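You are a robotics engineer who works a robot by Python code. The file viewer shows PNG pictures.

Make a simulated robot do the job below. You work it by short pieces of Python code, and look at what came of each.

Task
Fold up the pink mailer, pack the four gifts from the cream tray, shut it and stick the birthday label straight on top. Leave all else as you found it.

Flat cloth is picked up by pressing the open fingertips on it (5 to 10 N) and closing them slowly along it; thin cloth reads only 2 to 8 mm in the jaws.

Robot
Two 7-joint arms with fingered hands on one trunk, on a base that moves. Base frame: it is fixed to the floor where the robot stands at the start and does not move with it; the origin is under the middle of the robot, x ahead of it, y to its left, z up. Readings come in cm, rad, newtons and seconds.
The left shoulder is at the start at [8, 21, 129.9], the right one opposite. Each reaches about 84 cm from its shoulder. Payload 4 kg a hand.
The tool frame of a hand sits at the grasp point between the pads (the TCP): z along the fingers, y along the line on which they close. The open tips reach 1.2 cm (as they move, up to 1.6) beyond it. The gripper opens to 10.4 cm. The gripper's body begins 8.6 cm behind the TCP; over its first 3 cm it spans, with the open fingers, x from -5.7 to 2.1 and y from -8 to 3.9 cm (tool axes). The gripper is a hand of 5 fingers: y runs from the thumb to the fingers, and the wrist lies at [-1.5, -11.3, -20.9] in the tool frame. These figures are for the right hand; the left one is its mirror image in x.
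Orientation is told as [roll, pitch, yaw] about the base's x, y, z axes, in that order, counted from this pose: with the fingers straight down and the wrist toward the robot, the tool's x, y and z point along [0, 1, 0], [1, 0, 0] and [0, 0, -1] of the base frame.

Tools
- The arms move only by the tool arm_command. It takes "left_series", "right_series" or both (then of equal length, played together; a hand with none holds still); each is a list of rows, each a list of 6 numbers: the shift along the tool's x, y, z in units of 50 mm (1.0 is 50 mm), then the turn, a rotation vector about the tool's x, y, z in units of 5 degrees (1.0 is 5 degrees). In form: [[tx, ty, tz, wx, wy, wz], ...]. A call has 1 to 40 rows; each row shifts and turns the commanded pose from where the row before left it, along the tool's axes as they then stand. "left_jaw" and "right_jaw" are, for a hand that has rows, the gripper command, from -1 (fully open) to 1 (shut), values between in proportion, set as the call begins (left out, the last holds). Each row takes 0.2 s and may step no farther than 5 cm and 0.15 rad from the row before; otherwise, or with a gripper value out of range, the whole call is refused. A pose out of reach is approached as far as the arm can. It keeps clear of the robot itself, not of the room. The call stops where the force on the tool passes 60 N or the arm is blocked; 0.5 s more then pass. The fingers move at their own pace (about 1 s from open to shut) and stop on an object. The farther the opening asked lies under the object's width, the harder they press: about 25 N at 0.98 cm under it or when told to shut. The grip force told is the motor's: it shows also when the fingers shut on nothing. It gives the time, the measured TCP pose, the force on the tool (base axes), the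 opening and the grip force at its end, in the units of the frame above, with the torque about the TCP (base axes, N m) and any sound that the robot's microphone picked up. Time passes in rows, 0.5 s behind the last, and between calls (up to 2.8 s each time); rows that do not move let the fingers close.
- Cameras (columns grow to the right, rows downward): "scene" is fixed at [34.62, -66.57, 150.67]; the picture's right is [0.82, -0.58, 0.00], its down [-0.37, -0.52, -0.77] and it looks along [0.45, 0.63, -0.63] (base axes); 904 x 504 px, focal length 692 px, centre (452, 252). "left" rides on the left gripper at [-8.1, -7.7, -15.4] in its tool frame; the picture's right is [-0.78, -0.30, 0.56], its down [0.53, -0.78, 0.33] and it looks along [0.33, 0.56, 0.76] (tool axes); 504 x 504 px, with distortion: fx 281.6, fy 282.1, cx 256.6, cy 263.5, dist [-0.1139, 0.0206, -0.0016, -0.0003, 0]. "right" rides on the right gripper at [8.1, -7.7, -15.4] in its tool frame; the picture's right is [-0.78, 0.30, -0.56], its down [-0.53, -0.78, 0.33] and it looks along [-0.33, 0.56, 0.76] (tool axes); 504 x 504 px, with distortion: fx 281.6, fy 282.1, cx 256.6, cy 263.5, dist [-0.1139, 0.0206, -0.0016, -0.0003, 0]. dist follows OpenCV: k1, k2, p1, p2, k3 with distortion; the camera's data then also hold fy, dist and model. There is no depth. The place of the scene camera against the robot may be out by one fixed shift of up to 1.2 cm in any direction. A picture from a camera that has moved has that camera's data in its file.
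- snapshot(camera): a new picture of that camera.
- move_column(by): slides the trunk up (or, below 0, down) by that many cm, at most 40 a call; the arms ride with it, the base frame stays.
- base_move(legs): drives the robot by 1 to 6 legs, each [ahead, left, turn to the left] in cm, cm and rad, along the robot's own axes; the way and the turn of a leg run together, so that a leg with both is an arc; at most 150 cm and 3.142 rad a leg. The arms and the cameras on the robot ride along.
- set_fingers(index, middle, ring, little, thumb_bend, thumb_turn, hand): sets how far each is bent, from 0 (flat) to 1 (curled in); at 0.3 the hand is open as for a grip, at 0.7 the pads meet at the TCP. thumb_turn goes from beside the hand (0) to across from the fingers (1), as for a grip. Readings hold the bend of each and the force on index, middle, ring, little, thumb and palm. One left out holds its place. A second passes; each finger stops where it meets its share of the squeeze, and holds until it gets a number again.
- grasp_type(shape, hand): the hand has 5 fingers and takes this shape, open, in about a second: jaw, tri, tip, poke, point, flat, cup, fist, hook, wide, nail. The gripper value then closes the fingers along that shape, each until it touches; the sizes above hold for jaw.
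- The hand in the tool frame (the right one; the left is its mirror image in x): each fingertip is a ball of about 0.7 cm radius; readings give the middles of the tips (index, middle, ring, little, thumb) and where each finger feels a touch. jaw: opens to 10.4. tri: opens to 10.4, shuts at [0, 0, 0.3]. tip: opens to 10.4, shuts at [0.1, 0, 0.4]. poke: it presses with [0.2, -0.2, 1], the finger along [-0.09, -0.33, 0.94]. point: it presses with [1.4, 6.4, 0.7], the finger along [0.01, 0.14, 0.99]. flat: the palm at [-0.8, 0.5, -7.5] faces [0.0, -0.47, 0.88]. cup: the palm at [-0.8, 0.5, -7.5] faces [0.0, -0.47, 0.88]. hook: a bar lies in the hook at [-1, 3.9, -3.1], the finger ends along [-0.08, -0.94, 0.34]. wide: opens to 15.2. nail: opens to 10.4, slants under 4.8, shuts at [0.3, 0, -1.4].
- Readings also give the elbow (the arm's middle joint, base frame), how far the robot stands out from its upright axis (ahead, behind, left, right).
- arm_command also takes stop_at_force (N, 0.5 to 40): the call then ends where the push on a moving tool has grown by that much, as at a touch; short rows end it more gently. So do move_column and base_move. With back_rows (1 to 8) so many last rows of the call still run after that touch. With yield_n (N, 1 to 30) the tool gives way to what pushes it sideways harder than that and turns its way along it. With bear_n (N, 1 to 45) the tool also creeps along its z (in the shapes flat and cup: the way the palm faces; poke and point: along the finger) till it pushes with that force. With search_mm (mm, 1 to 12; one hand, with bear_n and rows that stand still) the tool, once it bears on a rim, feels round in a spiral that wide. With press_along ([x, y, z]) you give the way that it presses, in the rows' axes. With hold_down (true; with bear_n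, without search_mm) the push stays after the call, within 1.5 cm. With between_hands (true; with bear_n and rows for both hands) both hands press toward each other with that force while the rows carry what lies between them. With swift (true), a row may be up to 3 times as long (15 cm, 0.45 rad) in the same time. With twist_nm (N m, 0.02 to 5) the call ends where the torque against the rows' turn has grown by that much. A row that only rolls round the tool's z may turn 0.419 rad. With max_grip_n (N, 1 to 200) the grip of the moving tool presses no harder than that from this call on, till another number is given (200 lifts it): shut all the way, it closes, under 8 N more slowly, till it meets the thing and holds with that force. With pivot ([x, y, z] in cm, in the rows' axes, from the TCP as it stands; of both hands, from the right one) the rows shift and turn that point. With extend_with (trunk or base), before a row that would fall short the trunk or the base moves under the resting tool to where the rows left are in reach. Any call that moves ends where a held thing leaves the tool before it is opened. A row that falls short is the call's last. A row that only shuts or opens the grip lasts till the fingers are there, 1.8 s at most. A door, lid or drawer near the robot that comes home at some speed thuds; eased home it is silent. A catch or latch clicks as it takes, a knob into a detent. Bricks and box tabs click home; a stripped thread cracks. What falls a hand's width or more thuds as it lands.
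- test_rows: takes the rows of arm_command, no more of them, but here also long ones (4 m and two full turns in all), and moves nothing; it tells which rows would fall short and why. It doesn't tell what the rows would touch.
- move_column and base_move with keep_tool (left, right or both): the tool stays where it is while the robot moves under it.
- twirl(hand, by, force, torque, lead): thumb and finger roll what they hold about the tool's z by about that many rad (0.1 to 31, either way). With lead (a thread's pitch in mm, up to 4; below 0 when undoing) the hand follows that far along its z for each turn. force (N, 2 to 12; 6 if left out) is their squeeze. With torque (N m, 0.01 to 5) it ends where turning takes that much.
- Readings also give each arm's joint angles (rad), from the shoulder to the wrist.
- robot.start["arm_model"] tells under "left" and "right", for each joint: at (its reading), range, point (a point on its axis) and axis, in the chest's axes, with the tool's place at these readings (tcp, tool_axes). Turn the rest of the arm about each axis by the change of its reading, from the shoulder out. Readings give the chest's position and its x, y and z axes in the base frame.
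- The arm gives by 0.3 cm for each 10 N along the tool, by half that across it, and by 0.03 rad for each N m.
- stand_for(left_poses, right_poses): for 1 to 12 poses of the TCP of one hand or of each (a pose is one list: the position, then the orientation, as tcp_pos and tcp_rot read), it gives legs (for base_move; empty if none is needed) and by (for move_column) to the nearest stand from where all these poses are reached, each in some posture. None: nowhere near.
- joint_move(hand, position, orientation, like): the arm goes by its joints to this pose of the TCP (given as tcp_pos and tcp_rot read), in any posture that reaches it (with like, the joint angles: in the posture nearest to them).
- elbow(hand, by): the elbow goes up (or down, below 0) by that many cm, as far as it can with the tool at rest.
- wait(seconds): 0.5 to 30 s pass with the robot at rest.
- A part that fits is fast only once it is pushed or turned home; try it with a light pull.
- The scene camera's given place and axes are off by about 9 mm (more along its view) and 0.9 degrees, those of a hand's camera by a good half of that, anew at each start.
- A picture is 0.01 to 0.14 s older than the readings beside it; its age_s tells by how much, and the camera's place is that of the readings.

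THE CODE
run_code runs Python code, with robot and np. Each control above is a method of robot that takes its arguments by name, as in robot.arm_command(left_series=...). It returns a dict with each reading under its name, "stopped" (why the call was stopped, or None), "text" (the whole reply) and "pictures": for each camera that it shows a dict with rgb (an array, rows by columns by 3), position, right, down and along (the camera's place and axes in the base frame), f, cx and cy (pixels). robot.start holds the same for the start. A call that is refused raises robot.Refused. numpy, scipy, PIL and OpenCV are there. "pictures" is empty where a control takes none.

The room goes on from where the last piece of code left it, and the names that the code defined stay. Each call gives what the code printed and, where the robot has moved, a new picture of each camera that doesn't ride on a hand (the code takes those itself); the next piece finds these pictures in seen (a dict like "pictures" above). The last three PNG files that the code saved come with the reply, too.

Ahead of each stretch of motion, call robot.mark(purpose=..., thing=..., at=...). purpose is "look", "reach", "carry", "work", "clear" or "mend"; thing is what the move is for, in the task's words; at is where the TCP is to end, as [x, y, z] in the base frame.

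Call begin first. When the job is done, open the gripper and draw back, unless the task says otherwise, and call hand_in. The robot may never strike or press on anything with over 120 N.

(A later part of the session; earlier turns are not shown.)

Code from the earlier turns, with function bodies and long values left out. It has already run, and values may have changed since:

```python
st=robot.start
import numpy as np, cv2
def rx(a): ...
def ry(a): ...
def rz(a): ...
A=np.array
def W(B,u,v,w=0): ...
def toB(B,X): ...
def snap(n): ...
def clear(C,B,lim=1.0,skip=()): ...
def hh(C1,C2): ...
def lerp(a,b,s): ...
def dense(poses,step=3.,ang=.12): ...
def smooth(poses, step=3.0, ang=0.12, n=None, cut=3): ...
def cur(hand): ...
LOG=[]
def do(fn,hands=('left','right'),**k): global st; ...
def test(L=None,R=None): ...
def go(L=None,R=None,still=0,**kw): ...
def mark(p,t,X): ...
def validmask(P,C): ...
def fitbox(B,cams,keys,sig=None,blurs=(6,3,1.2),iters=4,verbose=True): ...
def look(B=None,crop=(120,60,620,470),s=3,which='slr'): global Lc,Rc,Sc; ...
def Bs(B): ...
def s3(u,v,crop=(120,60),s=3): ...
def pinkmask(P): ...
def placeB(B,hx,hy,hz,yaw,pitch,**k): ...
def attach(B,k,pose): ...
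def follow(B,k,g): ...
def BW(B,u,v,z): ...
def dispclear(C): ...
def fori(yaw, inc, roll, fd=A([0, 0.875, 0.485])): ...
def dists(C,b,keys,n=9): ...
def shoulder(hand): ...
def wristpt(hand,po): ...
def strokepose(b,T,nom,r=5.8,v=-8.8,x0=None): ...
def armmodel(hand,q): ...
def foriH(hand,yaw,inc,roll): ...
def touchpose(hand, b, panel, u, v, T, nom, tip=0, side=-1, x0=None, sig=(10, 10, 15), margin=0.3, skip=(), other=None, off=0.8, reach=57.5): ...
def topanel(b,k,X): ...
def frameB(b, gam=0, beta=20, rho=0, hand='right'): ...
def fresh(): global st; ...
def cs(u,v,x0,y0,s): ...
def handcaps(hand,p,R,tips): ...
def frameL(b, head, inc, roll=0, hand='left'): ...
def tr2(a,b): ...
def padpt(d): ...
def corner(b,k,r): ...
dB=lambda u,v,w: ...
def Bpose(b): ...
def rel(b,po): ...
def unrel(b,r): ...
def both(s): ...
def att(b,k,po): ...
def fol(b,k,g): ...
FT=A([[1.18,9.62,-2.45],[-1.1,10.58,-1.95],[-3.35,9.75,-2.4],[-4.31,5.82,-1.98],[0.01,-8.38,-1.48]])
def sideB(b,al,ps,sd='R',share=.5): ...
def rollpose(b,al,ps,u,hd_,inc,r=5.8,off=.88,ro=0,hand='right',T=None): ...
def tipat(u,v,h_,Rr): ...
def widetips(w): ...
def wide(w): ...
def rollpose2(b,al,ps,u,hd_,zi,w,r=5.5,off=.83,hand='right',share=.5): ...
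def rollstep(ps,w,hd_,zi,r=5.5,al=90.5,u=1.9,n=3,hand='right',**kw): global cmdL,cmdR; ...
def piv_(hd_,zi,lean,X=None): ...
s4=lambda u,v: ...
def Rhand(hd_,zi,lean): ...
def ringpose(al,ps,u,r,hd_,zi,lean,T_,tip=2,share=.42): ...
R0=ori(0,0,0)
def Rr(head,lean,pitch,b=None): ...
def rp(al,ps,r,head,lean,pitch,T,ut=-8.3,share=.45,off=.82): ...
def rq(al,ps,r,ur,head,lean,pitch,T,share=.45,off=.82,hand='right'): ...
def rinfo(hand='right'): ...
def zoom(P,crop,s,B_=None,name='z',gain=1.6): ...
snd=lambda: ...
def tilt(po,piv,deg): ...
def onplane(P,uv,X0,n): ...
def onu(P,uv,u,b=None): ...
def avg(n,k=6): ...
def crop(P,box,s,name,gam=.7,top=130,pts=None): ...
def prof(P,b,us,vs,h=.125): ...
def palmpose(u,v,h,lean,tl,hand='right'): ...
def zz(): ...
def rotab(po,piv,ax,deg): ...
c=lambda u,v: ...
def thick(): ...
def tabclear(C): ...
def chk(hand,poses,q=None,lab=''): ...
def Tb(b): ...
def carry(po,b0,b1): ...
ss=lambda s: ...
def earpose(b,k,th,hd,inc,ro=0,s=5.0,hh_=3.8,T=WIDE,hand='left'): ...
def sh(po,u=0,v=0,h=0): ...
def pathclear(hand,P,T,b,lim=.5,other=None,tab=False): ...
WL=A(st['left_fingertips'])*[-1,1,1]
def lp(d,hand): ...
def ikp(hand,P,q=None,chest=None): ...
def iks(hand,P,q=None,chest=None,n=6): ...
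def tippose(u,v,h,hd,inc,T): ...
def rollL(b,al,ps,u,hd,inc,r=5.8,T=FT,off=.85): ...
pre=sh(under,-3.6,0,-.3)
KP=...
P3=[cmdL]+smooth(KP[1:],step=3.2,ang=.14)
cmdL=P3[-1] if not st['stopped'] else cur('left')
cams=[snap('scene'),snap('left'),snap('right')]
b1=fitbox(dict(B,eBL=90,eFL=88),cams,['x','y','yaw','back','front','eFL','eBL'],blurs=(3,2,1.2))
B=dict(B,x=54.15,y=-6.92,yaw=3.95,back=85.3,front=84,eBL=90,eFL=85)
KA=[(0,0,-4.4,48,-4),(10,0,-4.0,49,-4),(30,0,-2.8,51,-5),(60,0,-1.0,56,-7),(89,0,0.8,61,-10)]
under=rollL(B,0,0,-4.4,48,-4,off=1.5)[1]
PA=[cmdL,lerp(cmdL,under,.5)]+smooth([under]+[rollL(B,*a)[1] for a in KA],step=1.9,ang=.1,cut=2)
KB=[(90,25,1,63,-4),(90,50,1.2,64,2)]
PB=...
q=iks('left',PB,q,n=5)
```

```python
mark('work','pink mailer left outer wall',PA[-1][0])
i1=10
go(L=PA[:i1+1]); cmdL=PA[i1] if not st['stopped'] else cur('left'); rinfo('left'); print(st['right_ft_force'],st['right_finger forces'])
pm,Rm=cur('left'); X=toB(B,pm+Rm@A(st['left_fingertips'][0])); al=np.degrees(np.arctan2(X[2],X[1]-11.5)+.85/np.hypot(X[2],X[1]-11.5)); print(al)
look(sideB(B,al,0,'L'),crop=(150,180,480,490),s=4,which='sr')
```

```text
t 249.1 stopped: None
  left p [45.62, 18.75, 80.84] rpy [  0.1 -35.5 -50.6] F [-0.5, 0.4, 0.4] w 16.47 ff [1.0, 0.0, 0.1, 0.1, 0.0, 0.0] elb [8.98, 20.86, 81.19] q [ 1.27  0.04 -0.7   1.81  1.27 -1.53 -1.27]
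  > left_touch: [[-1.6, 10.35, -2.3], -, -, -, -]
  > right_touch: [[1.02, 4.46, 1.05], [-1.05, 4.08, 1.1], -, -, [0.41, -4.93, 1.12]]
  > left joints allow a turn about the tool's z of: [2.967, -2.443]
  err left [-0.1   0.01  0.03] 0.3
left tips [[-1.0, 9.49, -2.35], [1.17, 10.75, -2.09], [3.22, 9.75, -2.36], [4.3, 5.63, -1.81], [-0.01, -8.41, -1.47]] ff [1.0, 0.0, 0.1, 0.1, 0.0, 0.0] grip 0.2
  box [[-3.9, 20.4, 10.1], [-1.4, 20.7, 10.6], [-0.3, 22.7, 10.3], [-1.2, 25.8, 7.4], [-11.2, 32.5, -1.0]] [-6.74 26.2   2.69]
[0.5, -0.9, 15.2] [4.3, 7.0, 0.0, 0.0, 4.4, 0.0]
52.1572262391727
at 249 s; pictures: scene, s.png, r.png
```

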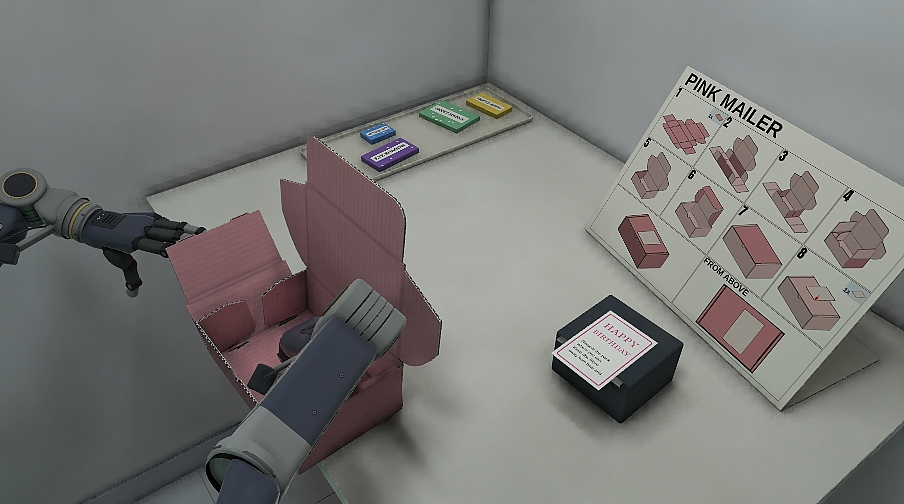

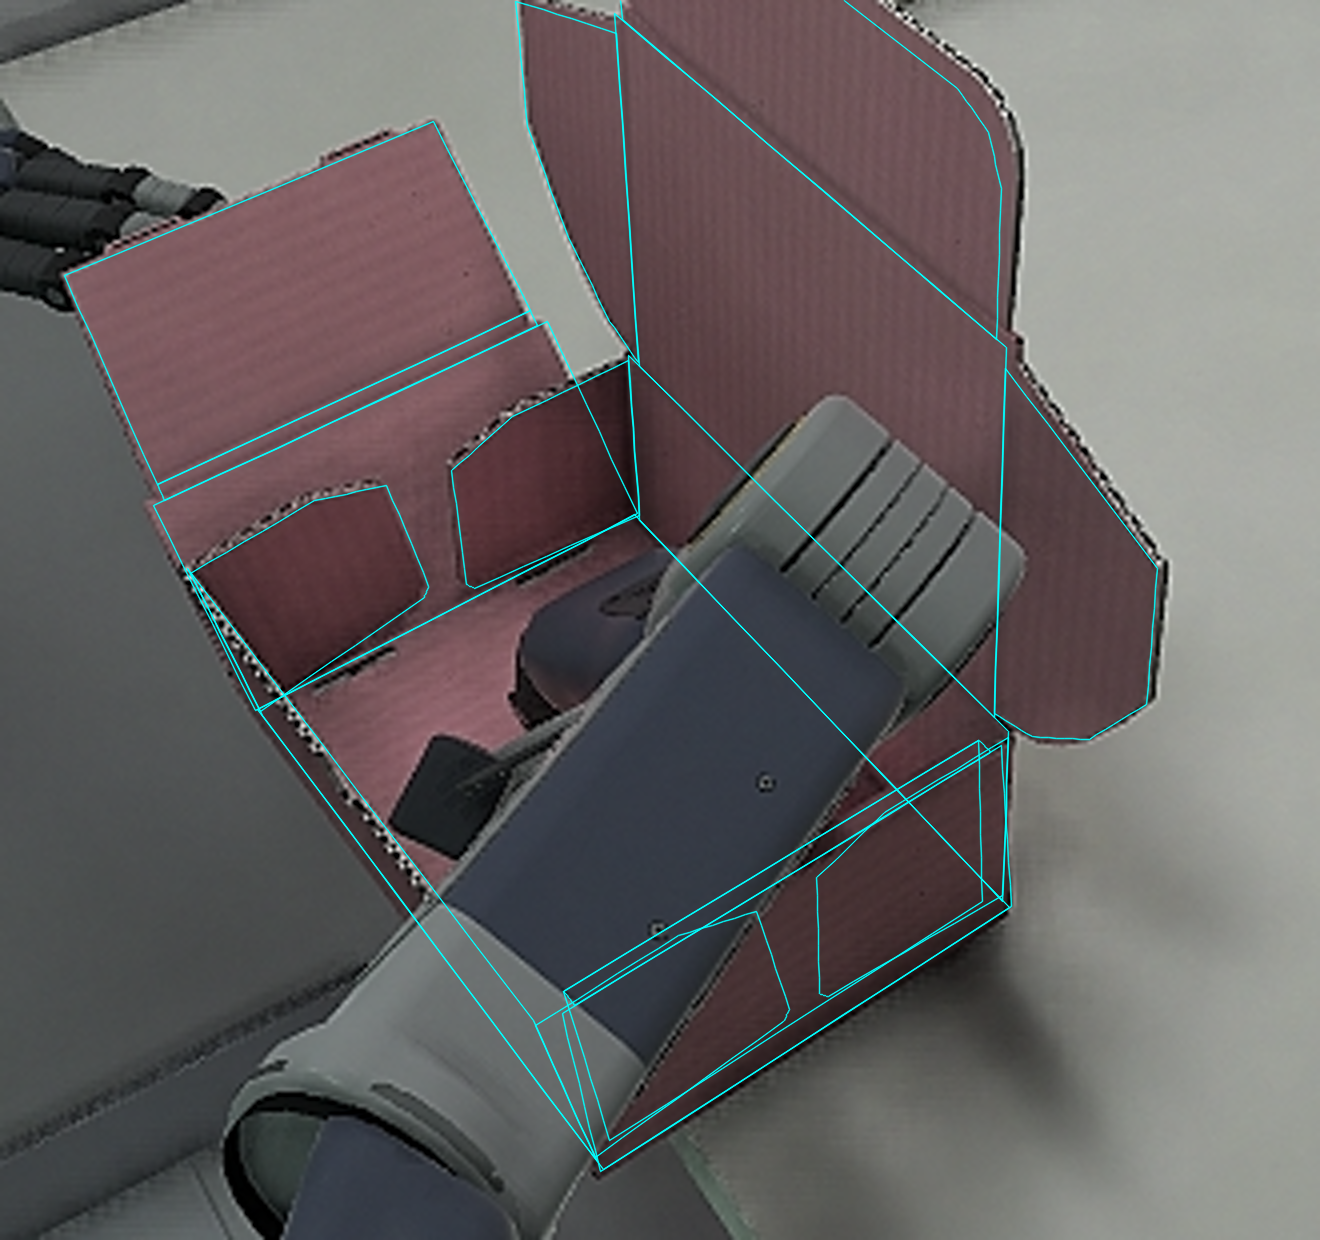

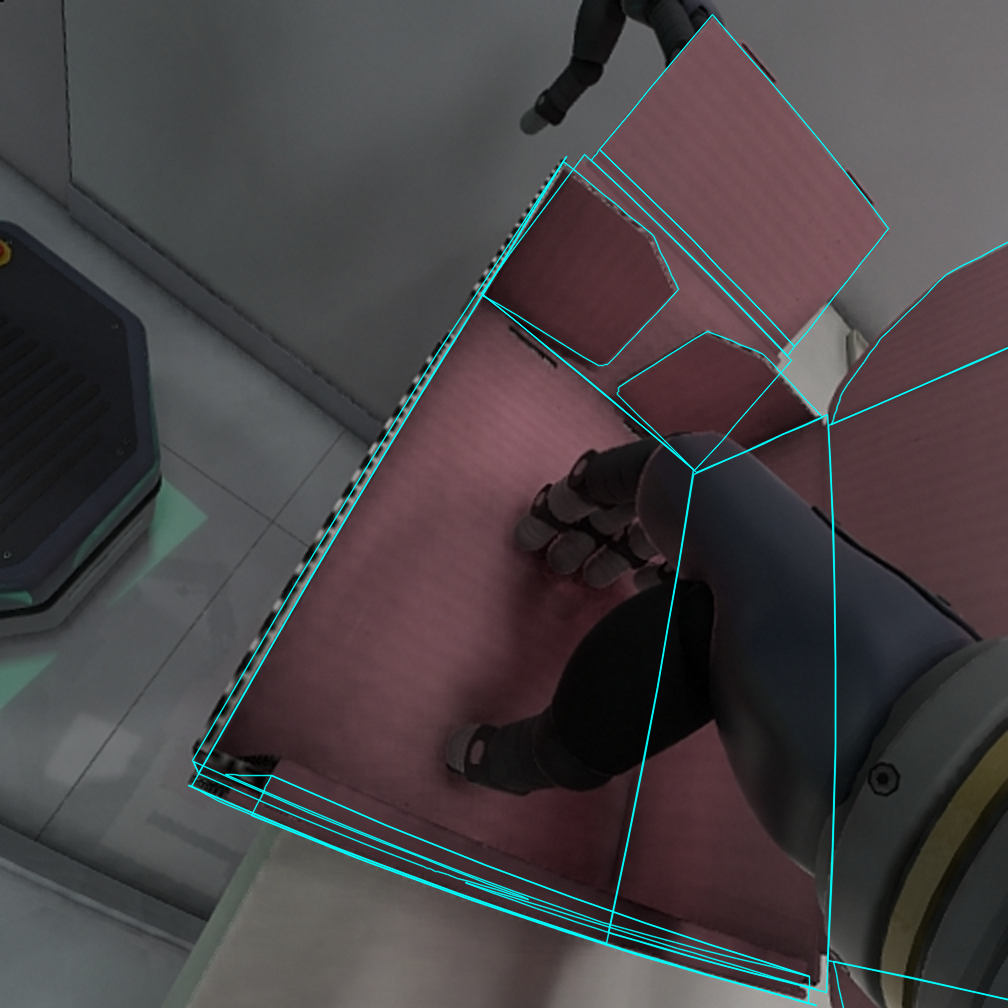

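```python
FL=A(st['left_fingertips'])*[-1,1,1]
KB=[(72,0,-.4,58,-8),(89,0,0.6,61,-10),(91,20,1,63,-5),(91,48,1.2,64,2)]
PB=smooth([cmdL]+[rollL(B,*a,T=FL)[1] for a in KB],step=1.4,ang=.1,cut=2)
print(len(PB)); q=iks('left',PB,n=2)
mark('work','pink mailer left inner wall',PB[-1][0])
go(L=PB); cmdL=PB[-1] if not st['stopped'] else cur('left'); rinfo('left'); print(st['right_ft_force'],st['right_finger forces'],st['stands out'])
bb=sideB(B,91,48,'L')
look(dict(bb,eFL=90),crop=(150,180,480,490),s=4,which='slr')
```

```text
13
  0 e 0.01 q [ 1.26  0.06 -0.71  1.79  1.28 -1.52 -1.27] elb [ 9. 22. 81.] wr [33. 36. 91.]
  6 e 0.0 q [ 1.14  0.16 -0.83  1.79  1.33 -1.36 -1.16] elb [10. 25. 82.] wr [37. 32. 93.]
  12 e 0.03 q [ 0.91  0.39 -0.96  1.8   1.18 -1.23 -0.83] elb [15. 30. 83.] wr [41. 25. 98.]
  max err 0.03 elb y 22.0 30.0 elb z 81.0 q6 -1.52 q4 1.77 1.81 q5 1.18 1.34 q7 -1.27 -0.83
t 252.0 stopped: None
  left p [49.59, 7.61, 84.31] rpy [  0.2 -27.4 -59.8] F [-0.4, 2.6, 1.1] w 16.95 ff [0.0, 1.8, 0.1, 0.0, 0.1, 0.0] elb [14.88, 29.59, 82.87] q [ 0.91  0.37 -0.93  1.82  1.16 -1.25 -0.84]
  > left_touch: [-, [1.1, 10.81, -1.48], -, -, -]
  > right_touch: [[1.0, 4.53, 1.12], [-1.09, 4.02, 1.13], -, -, [0.39, -4.94, 1.13]]
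  > left joints allow a turn about the tool's z of: [2.967, -2.094]
  err left [0.07 0.18 0.  ] 0.6
left tips [[-1.12, 9.97, -3.01], [1.05, 10.63, -2.04], [3.22, 9.75, -2.36], [4.37, 5.62, -1.95], [-0.01, -8.41, -1.47]] ff [0.0, 1.8, 0.1, 0.0, 0.1, 0.0] grip 0.9
  box [[-1.3, 7.6, 13.4], [1.1, 7.7, 12.9], [2.7, 9.5, 12.8], [2.2, 13.1, 10.5], [-7.2, 22.1, 3.6]] [-3.55 14.81  6.16]
[0.5, -1.0, 14.8] [4.3, 6.8, 0.1, 0.0, 4.7, 0.1] [58.7, 27.0, 35.5, 46.6]
at 252 s; pictures: scene, s.png, l.png, r.png
```

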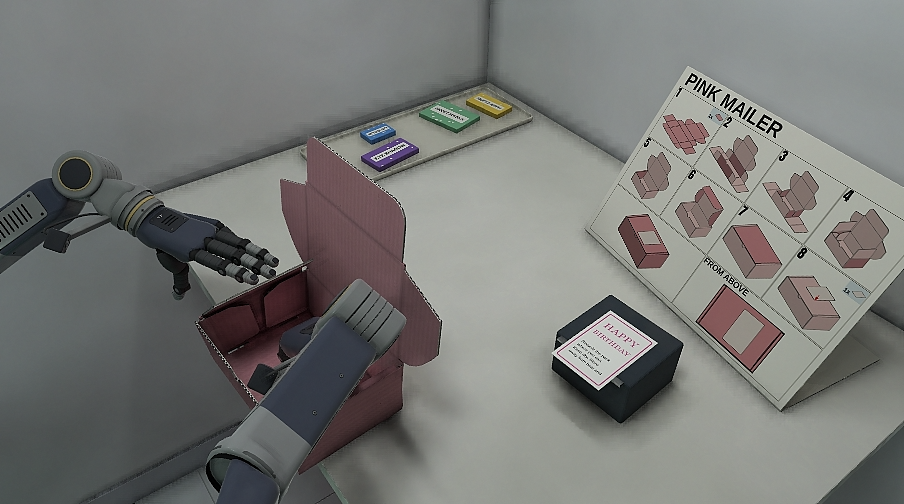

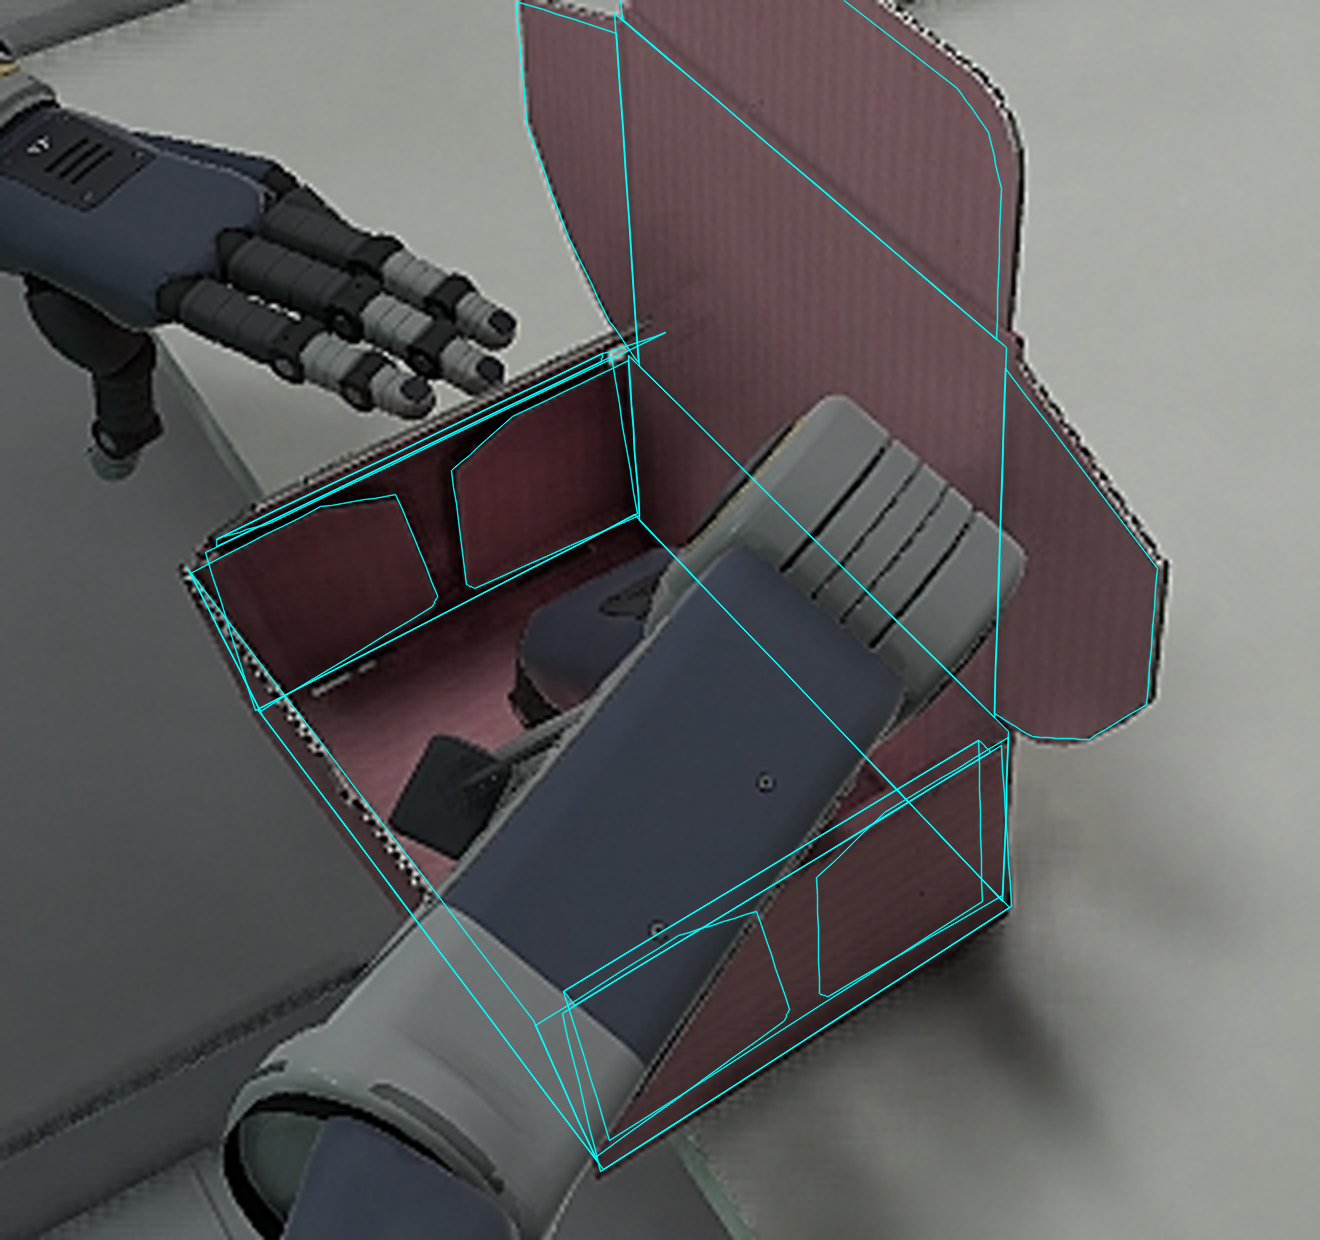

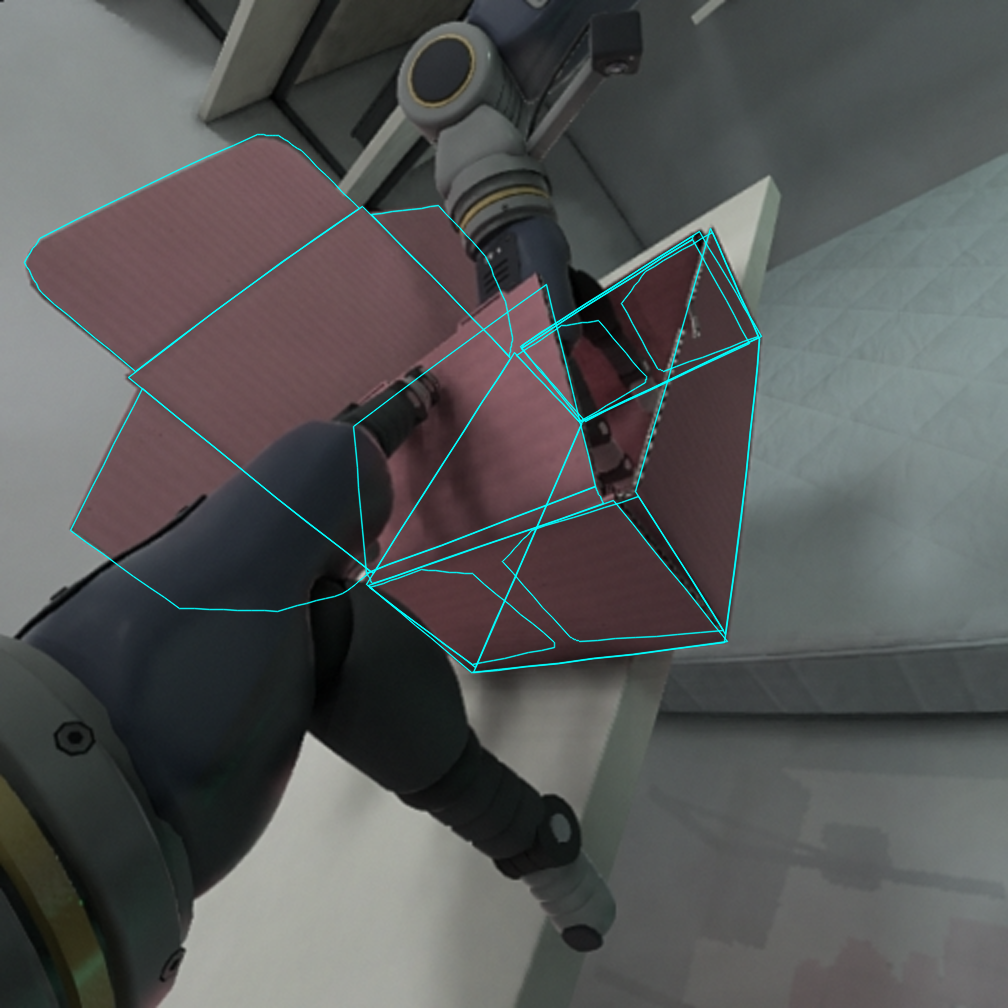

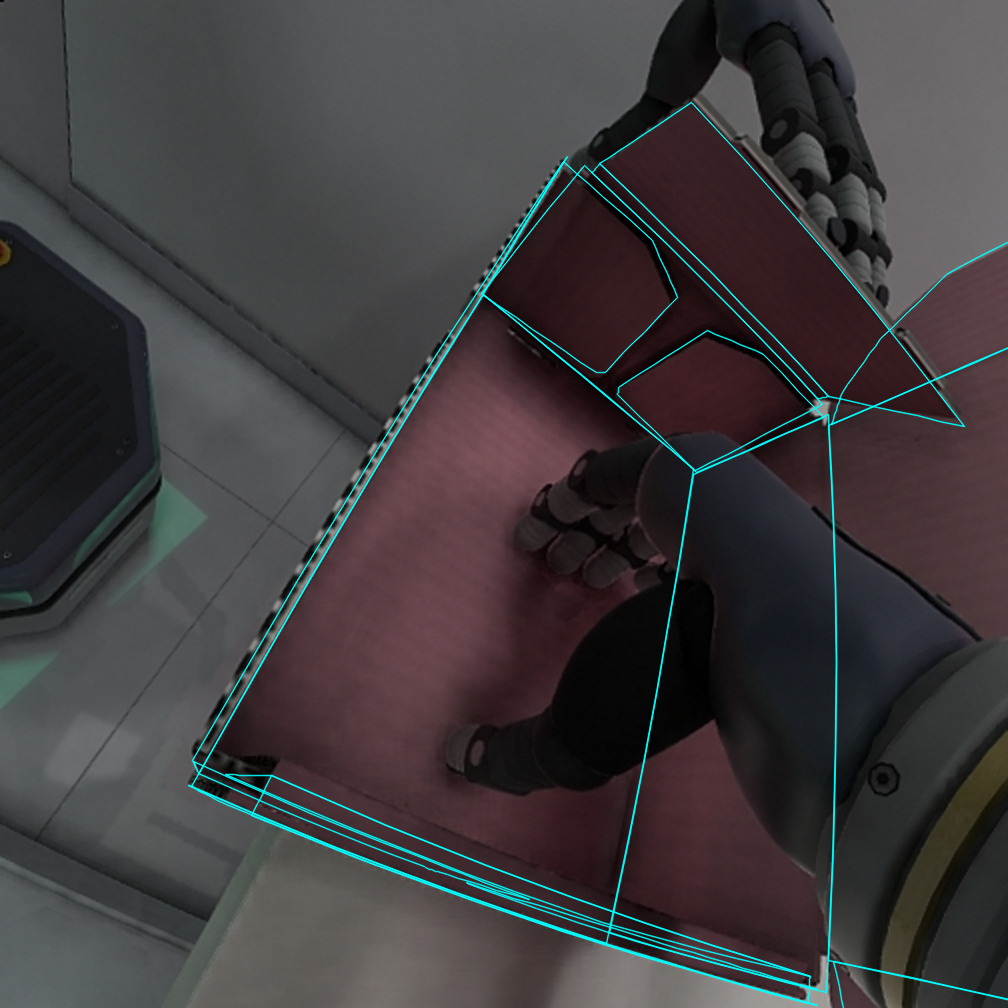

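```python
for e in LOG:
    d=e[-1]
    if 164<d['time_s']<190:
        k=e[1] if len(e)>2 else {}
        print(d['time_s'],{a:(round(v,2) if isinstance(v,float) else v) for a,v in k.items() if 'series' not in a} if isinstance(k,dict) else '',len(k.get('right_series',[])) if isinstance(k,dict) else '',d['right_gripper_width'],[t[1] for t in d['right_fingertips']],d['right_finger forces'])
RC=handcaps('right',*cur('right'),A(st['right_fingertips']))
for ps,w,hd,zi,r in [(66,15.2,70,72,5.6),(85,13,76,79,5.5),(105,10.5,82,84,5.3),(125,8.5,86,87,5.2),(145,6.5,88,88,5.2)]:
    b,po=rollpose2(B,90,ps,0.5,hd,zi,w,r=r,hand='left'); C=handcaps('left',*po,widetips(w))
    print(ps,np.round(toB(B,po[0]),1),clear(C,b,.5),hh(C,RC),np.round([topanel(b,'iL',po[0]+po[1]@(t*[-1,1,1]))-[0,19.9,0] for t in widetips(w)[:4]],1).tolist())
```

```text
164.4 {} 9 16.89 [9.91, 10.71, 9.8, 5.82, -8.38] [0.0, 2.0, 0.0, 0.1, 0.0, 0.0]
166.8 {'right_jaw': -1} 10 15.22 [8.34, 8.39, 8.27, 7.69, -8.31] [0.6, 3.1, 0.0, 0.1, 0.1, 0.0]
167.9 {'right_jaw': -0.64, 'max_grip_n': 12} 3 13.02 [7.18, 7.38, 7.1, 6.66, -6.78] [8.4, 5.7, 1.2, 0.0, 0.0, 0.0]
172.3 {} 16 12.49 [6.83, 7.04, 7.07, 6.66, -7.03] [0.2, 0.9, 0.0, 0.0, 0.0, 0.1]
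173.4 {} 3 12.53 [6.83, 7.04, 7.07, 6.66, -7.03] [0.0, 2.3, 0.0, 0.1, 0.1, 0.1]
174.5 {'right_jaw': -0.16} 3 10.08 [4.96, 5.39, 5.08, 5.14, -5.58] [0.0, 0.7, 0.0, 0.0, 0.9, 0.1]
177.2 {'right_jaw': 0.11} 5 4.39 [2.52, 2.68, 2.17, 2.43, -3.3] [0.0, 0.0, 1.3, 0.0, 0.6, 0.1]
178.7 {'stop_at_force': 9} 7 6.71 [3.99, 4.1, 4.44, 4.44, -4.2] [0.0, 0.0, 1.0, 0.1, 0.1, 0.0]
181.1 {} 10 6.81 [3.99, 4.1, 4.11, 4.44, -4.2] [0.1, 0.1, 1.6, 0.1, 0.0, 0.0]
183.3 {} 8 6.85 [3.99, 4.26, 4.11, 4.44, -4.2] [0.2, 1.0, 0.4, 0.1, 0.1, 0.0]
185.0 {'right_jaw': 1, 'max_grip_n': 18} 6 5.56 [4.06, 4.22, 4.18, 3.31, -2.69] [0.8, 0.4, 0.0, 0.1, 0.1, 0.0]
188.8 {'right_jaw': 1} 7 2.76 [2.22, 2.35, 3.19, 3.86, -0.65] [5.0, 0.9, 0.0, 0.0, 10.6, 0.0]
189.4 {'seconds': 0.5} 0 2.54 [2.06, 2.3, 2.69, 3.84, -0.65] [5.5, 1.9, 0.0, 0.1, 12.2, 0.1]
66 [-3.1 13.1  7.6] [('iL', 'idx3', -0.01)] (5.5, 'mid3', 'mid1') [[-1.2, 6.1, -0.8], [0.5, 5.6, -0.8], [2.1, 5.1, -1.5], [3.0, 3.9, -3.2]]
85 [-2.3 12.2  7.9] [('iL', 'mid3', 0.03)] (3.7, 'mid3', 'mid1') [[-1.2, 5.8, -0.9], [0.5, 5.5, -0.8], [2.1, 5.1, -1.3], [3.4, 3.9, -2.9]]
105 [-1.4 11.4  7.4] [('iL', 'mid3', 0.03)] (2.5, 'mid3', 'mid1') [[-1.2, 5.5, -1.0], [0.5, 5.3, -0.8], [2.2, 5.0, -1.2], [3.6, 3.9, -2.8]]
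125 [-0.9 11.1  6.1] [('iL', 'mid3', 0.03)] (2.1, 'mid2', 'mid1') [[-1.2, 5.2, -1.0], [0.5, 5.2, -0.8], [2.2, 4.9, -1.1], [3.7, 3.6, -2.3]]
145 [-0.7 11.2  4.8] [('iL', 'mid3', 0.03)] (2.2, 'mid2', 'mid1') [[-1.2, 5.2, -0.9], [0.5, 5.2, -0.8], [2.2, 4.9, -1.1], [3.7, 3.4, -1.8]]
at 252 s; pictures: none, as the robot has not moved
```

```python
def rstep(ps,w,hd,zi,r,n,al=90.5,u=.5,lag=0,**kw):
    global cmdL,bb
    bb,po=rollpose2(B,al,ps,u,hd,zi,w,r=r,hand='left')
    P=[cmdL]*lag+[lerp(cmdL,po,i/n) for i in range(n+1)]
    go(L=P,left_jaw=wide(w),**kw); cmdL=po if not st['stopped'] else cur('left')
    pm,Rm=cur('left')
    print('  y',[t[1] for t in st['left_fingertips']],'panel',np.round([topanel(bb,'iL',pm+Rm@A(t))-[0,19.9,0] for t in st['left_fingertips'][:3]],1).tolist(),st['right_ft_force'],st['stands out'])
    return not st['stopped'] and abs(st['left_gripper_width']-w)<1.2 and np.linalg.norm(st['left_ft_force'])<8
ok=rstep(68,15.2,70,72,5.4,6,max_grip_n=12)
if ok: ok=rstep(102,11,81,83,5.1,8,lag=1)
look(dict(bb,eFL=90),crop=(150,180,480,490),s=4,which='slr')
```

```text
t 253.7 stopped: None
  left p [50.33, 5.93, 85.66] rpy [  0.2 -18.3 -65.8] F [0.2, 0.9, 0.9] w 15.18 ff [0.6, 1.1, 0.0, 0.1, 0.0, 0.0] elb [21.49, 33.44, 86.22] q [ 0.75  0.62 -0.95  1.76  1.18 -1.31 -0.66]
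  > left_touch: [[-0.76, 8.3, -0.8], [0.65, 8.71, -0.61], -, -, -]
  > right_touch: [[1.02, 4.5, 1.1], [-1.1, 4.14, 1.1], -, -, [0.43, -4.86, 1.15]]
  > left joints allow a turn about the tool's z of: [2.793, -1.92]
  err left [0.18 0.03 0.17] 0.5
  y [8.18, 8.28, 8.34, 7.79, -8.33] panel [[-1.0, 5.9, -1.0], [0.6, 5.4, -1.2], [2.3, 5.0, -1.8]] [1.1, -0.6, 15.4] [58.7, 27.0, 40.3, 46.6]
t 257.2 stopped: None
  left p [51.81, 4.65, 85.71] rpy [  0.   -7.3 -76.5] F [-0.7, -0.2, 1.3] w 11.16 ff [0.0, 1.9, 0.0, 0.0, 0.0, 0.0] elb [28.28, 34.0, 90.99] q [ 0.55  0.86 -0.95  1.55  1.26 -1.42 -0.69]
  > left_touch: [-, [1.5, 6.38, 1.06], -, -, -]
  > right_touch: [[0.9, 4.56, 1.07], [-1.11, 4.11, 1.01], -, -, [0.36, -4.86, 1.06]]
  > left joints allow a turn about the tool's z of: [2.443, -1.92]
  err left [ 0.02 -0.04  0.15] 0.6
  y [6.12, 6.18, 6.33, 6.06, -6.27] panel [[-1.1, 5.2, -1.2], [0.6, 5.0, -1.1], [2.3, 4.8, -1.5]] [-0.1, -1.5, 15.7] [58.7, 27.0, 41.4, 46.6]
at 257 s; pictures: scene, s.png, l.png, r.png
```

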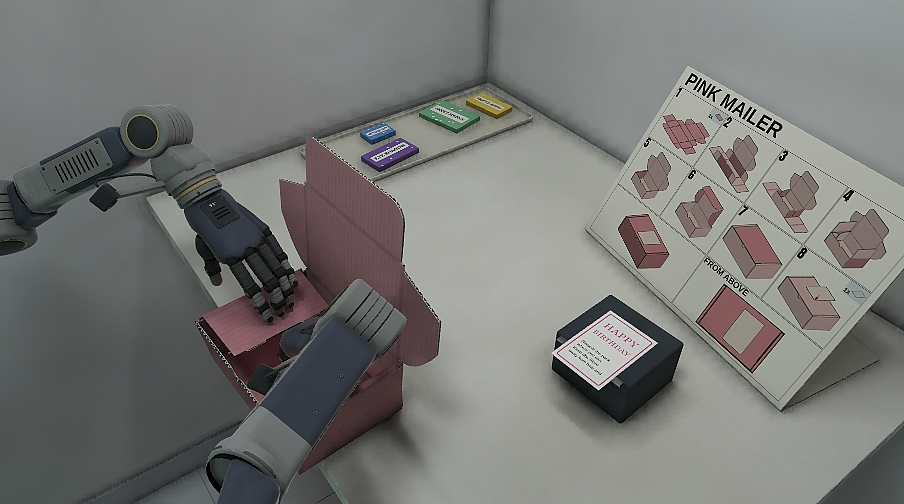

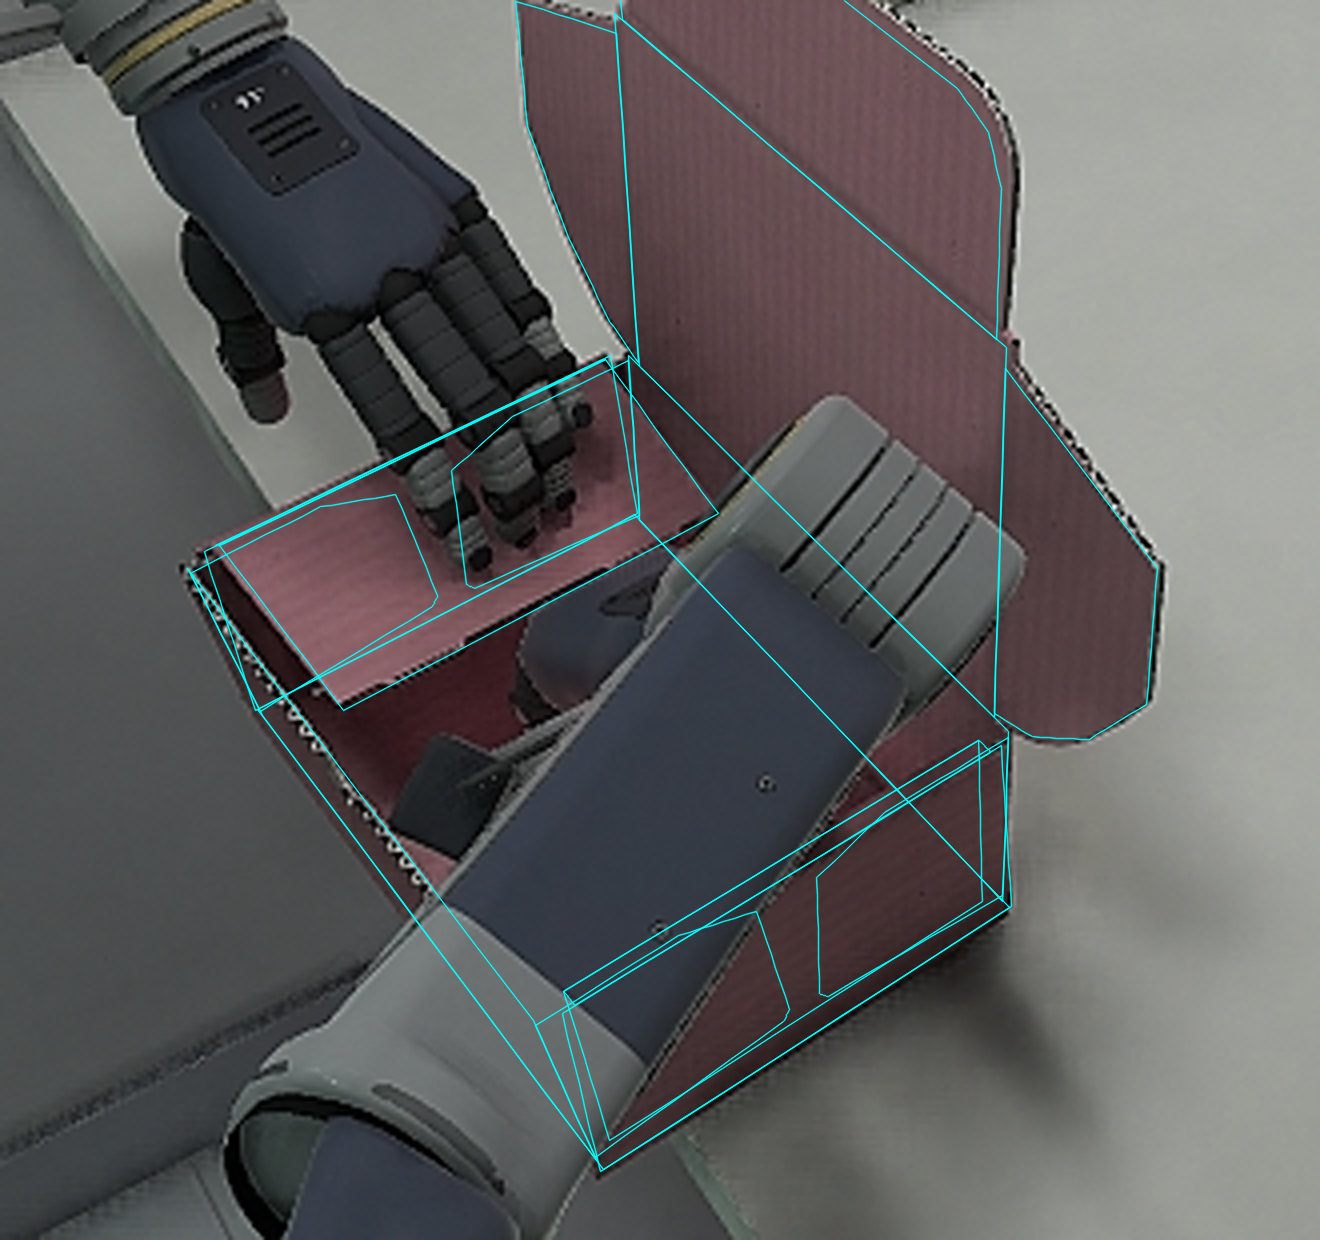

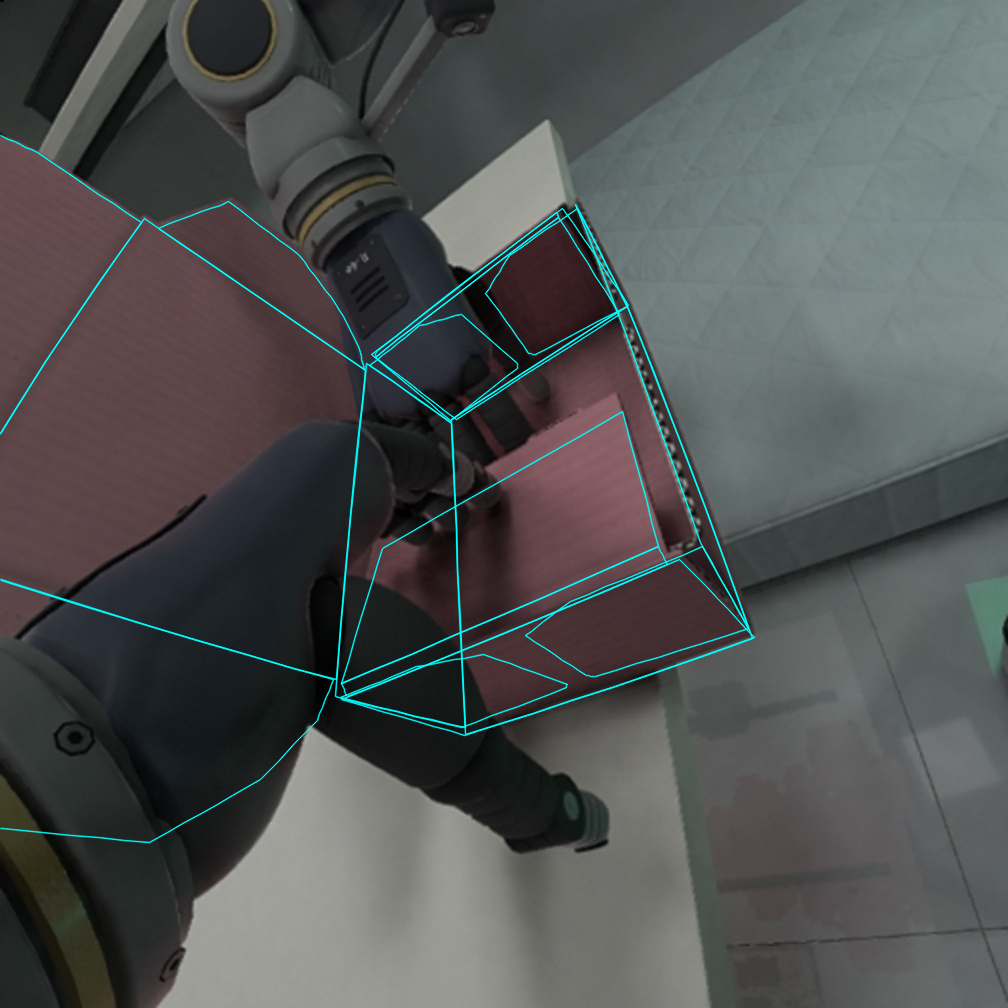

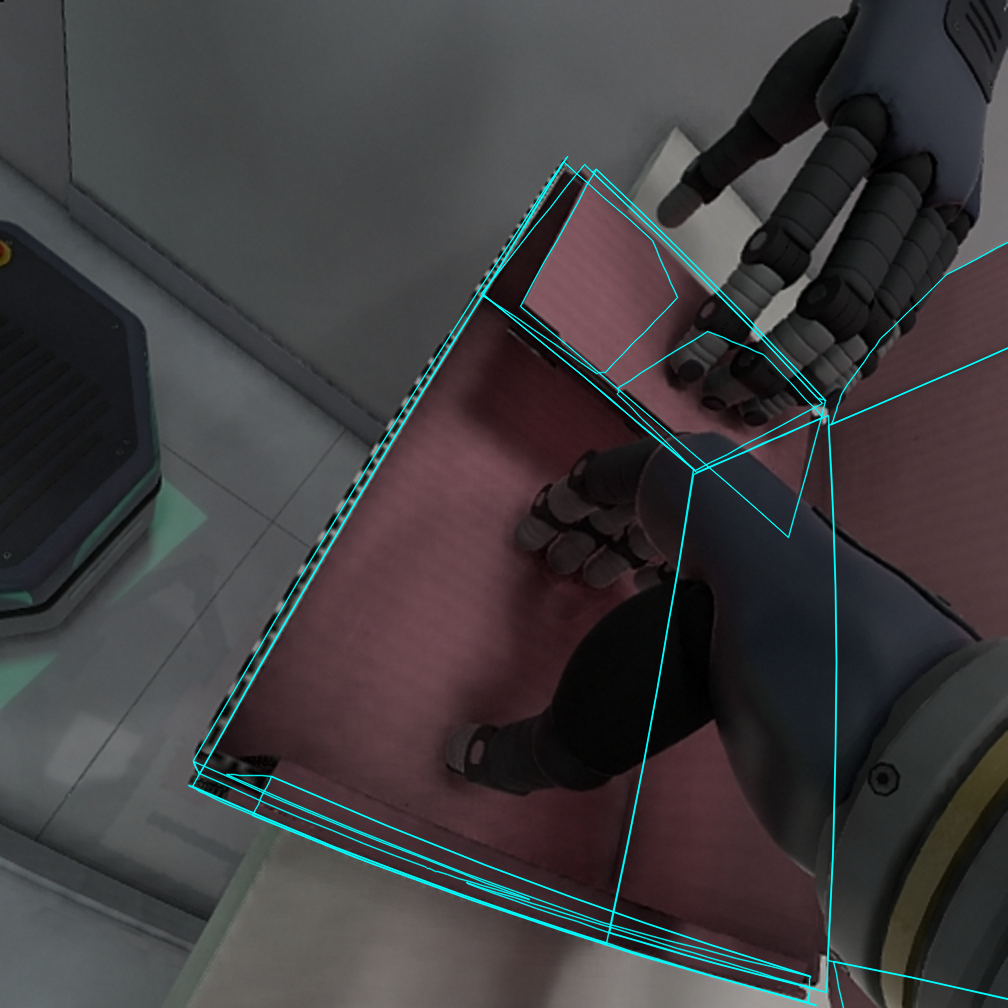

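```python
TOP=A([-4.9,1.85,-7.6])
def palmL(u,v,h,lean,tl):
    R=rz(B['yaw'])@ry(lean)@rx(-tl)@rz(-89)@R0; return (W(B,u,v,h)-R@(TOP*[-1,1,1]),R)
m_=A([-1,1,1])
RC=handcaps('right',*cur('right'),A(st['right_fingertips']))
b1,p1=rollpose2(B,89,135,-.5,86,88,7.5,r=5.2,hand='left')
print(np.round(toB(B,p1[0]),1),hh(handcaps('left',*p1,widetips(7.5)),RC))
for args,w in [((2.3,11.4,10.3,12,6),3.6),((2.3,11.25,9.8,16,10),3.2),((2.3,11.2,8.3,16,10),3.2)]:
    po=palmL(*args); T=widetips(w); C=handcaps('left',*po,T)
    print(args,np.round(toB(B,po[0]),1),np.round([toB(B,po[0]+po[1]@(t*m_)) for t in T],1).tolist(),clear(C,sideB(B,89,165,'L'),.6),hh(C,RC))
q=iks('left',dense([cmdL,p1,palmL(2.3,11.25,9.8,16,10),palmL(2.3,11.2,7,20,10)]),n=4)
```

```text
[-1.9 11.2  5.5] (2.2, 'mid2', 'mid1')
(2.3, 11.4, 10.3, 12, 6) [-4.1 12.4  3.8] [[-4.8, 9.8, 3.5], [-3.1, 9.8, 3.1], [-1.4, 9.8, 3.1], [0.3, 9.9, 4.2], [-4.4, 14.9, 2.9]] [('eBL', 'lit3', 0.49), ('oL', 'lit1', 0.26), ('sL', 'lit1', -0.13), ('iL', 'idx3', -0.78)] (4.7, 'ring2', 'mid1')
(2.3, 11.25, 9.8, 16, 10) [-4.6 11.7  3.7] [[-5.2, 9.3, 3.6], [-3.6, 9.3, 3.1], [-1.9, 9.3, 3.0], [-0.1, 9.5, 3.9], [-4.9, 13.9, 2.7]] [('eBL', 'lit1', 0.6), ('oL', 'lit1', -0.04), ('sL', 'lit1', -0.35), ('iL', 'ring3', -0.47)] (4.3, 'ring1', 'mid1')
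(2.3, 11.2, 8.3, 16, 10) [-4.6 11.6  2.2] [[-5.2, 9.2, 2.1], [-3.6, 9.3, 1.6], [-1.9, 9.2, 1.5], [-0.1, 9.5, 2.4], [-4.9, 13.9, 1.2]] [('eFL', 'idx1', 0.43), ('eBL', 'lit1', -0.66), ('oL', 'lit1', -0.92), ('sL', 'ring1', -0.81), ('iL', 'lit1', -0.87)] (4.0, 'ring1', 'mid1')
  0 e 0.01 q [ 0.55  0.87 -0.95  1.53  1.27 -1.42 -0.71] elb [28. 34. 91.] wr [ 50.  18. 105.]
  1 e 0.0 q [ 0.52  0.89 -0.98  1.5   1.27 -1.43 -0.73] elb [29. 34. 92.] wr [ 51.  17. 105.]
  2 e 0.0 q [ 0.49  0.91 -1.    1.46  1.27 -1.44 -0.75] elb [30. 33. 92.] wr [ 51.  16. 104.]
  3 e 0.0 q [ 0.5   0.89 -0.99  1.41  1.36 -1.47 -0.78] elb [29. 33. 92.] wr [ 52.  17. 103.]
  4 e 0.0 q [ 0.51  0.88 -0.99  1.35  1.44 -1.49 -0.81] elb [29. 33. 92.] wr [ 53.  19. 101.]
  5 e 0.0 q [ 0.52  0.86 -0.99  1.29  1.52 -1.52 -0.84] elb [29. 33. 91.] wr [54. 20. 99.]
  6 e 0.0 q [ 0.5   0.84 -1.    1.21  1.54 -1.52 -0.87] elb [29. 33. 91.] wr [55. 20. 97.]
  max err 0.01 elb y 33.0 34.0 elb z 91.0 q6 -1.52 q4 1.21 1.53 q5 1.27 1.54 q7 -0.87 -0.71
at 257 s; pictures: none, as the robot has not moved
```

```python
ok=rstep(135,7.5,86,88,5.1,7,al=89,u=-.5,lag=1)
if ok:
    po=palmL(2.3,11.25,10.2,16,10)
    P=[cmdL]+[lerp(cmdL,po,i/8) for i in range(9)]
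    go(L=P,left_jaw=wide(3.8)); cmdL=po if not st['stopped'] else cur('left'); rinfo('left'); snd(); print(st['left_bend'],st['right_ft_force'])
    bb=sideB(B,89,165,'L')
look(dict(bb,eFL=90),crop=(150,180,480,490),s=4,which='slr')
```

```text
t 260.5 stopped: None
  left p [51.5, 4.15, 84.06] rpy [  0.2  -2.4 -81.8] F [0.6, -0.7, 3.0] w 7.51 ff [0.1, 2.5, 0.0, 0.0, 0.1, 0.1] elb [29.68, 33.63, 92.07] q [ 0.5   0.9  -0.98  1.48  1.26 -1.46 -0.74]
  > left_touch: [-, [1.34, 4.29, 1.1], -, -, -]
  > right_touch: [[0.99, 4.47, 1.09], [-1.07, 4.02, 1.12], -, -, [0.36, -4.89, 1.02]]
  > left joints allow a turn about the tool's z of: [2.269, -1.92]
  err left [0.03 0.   0.29] 0.6
  y [4.39, 4.36, 4.56, 4.27, -4.55] panel [[-2.1, 4.8, -1.3], [-0.5, 4.6, -1.2], [1.2, 4.4, -1.5]] [0.1, -0.8, 15.8] [58.7, 27.0, 40.8, 46.7]
t 265.2 stopped: None
  left p [48.84, 4.29, 82.4] rpy [-16.2  -9.4 -81.9] F [0.7, -3.2, 2.2] w 3.7 ff [0.1, 1.6, 1.2, 0.1, 0.1, 0.1] elb [28.59, 32.8, 90.55] q [ 0.5   0.85 -0.93  1.32  1.48 -1.54 -0.81]
  > left_touch: [-, [1.19, 2.08, 0.47], [2.77, 2.16, -0.01], -, -]
  > right_touch: [[1.02, 4.47, 1.14], [-1.13, 4.15, 1.1], -, -, [0.43, -4.87, 1.07]]
  > left joints allow a turn about the tool's z of: [1.396, -3.84]
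  err left [ 0.07 -0.11  0.18] 0.5
left tips [[-0.57, 2.58, 0.43], [1.09, 2.41, 0.36], [2.8, 2.62, 0.0], [4.14, 2.9, -1.32], [-0.01, -2.68, 0.33]] ff [0.1, 1.6, 1.2, 0.1, 0.1, 0.1] grip 0.1
  box [[-5.0, 8.9, 4.4], [-3.4, 9.1, 4.0], [-1.6, 9.0, 3.9], [0.0, 9.0, 4.8], [-4.8, 14.1, 3.5]] [-4.53 11.55  4.25]
[]
[0.56, 0.56, 0.56, 0.55, 0.55, 1.0] [0.4, -1.2, 15.6]
at 265 s; pictures: scene, s.png, l.png, r.png
```

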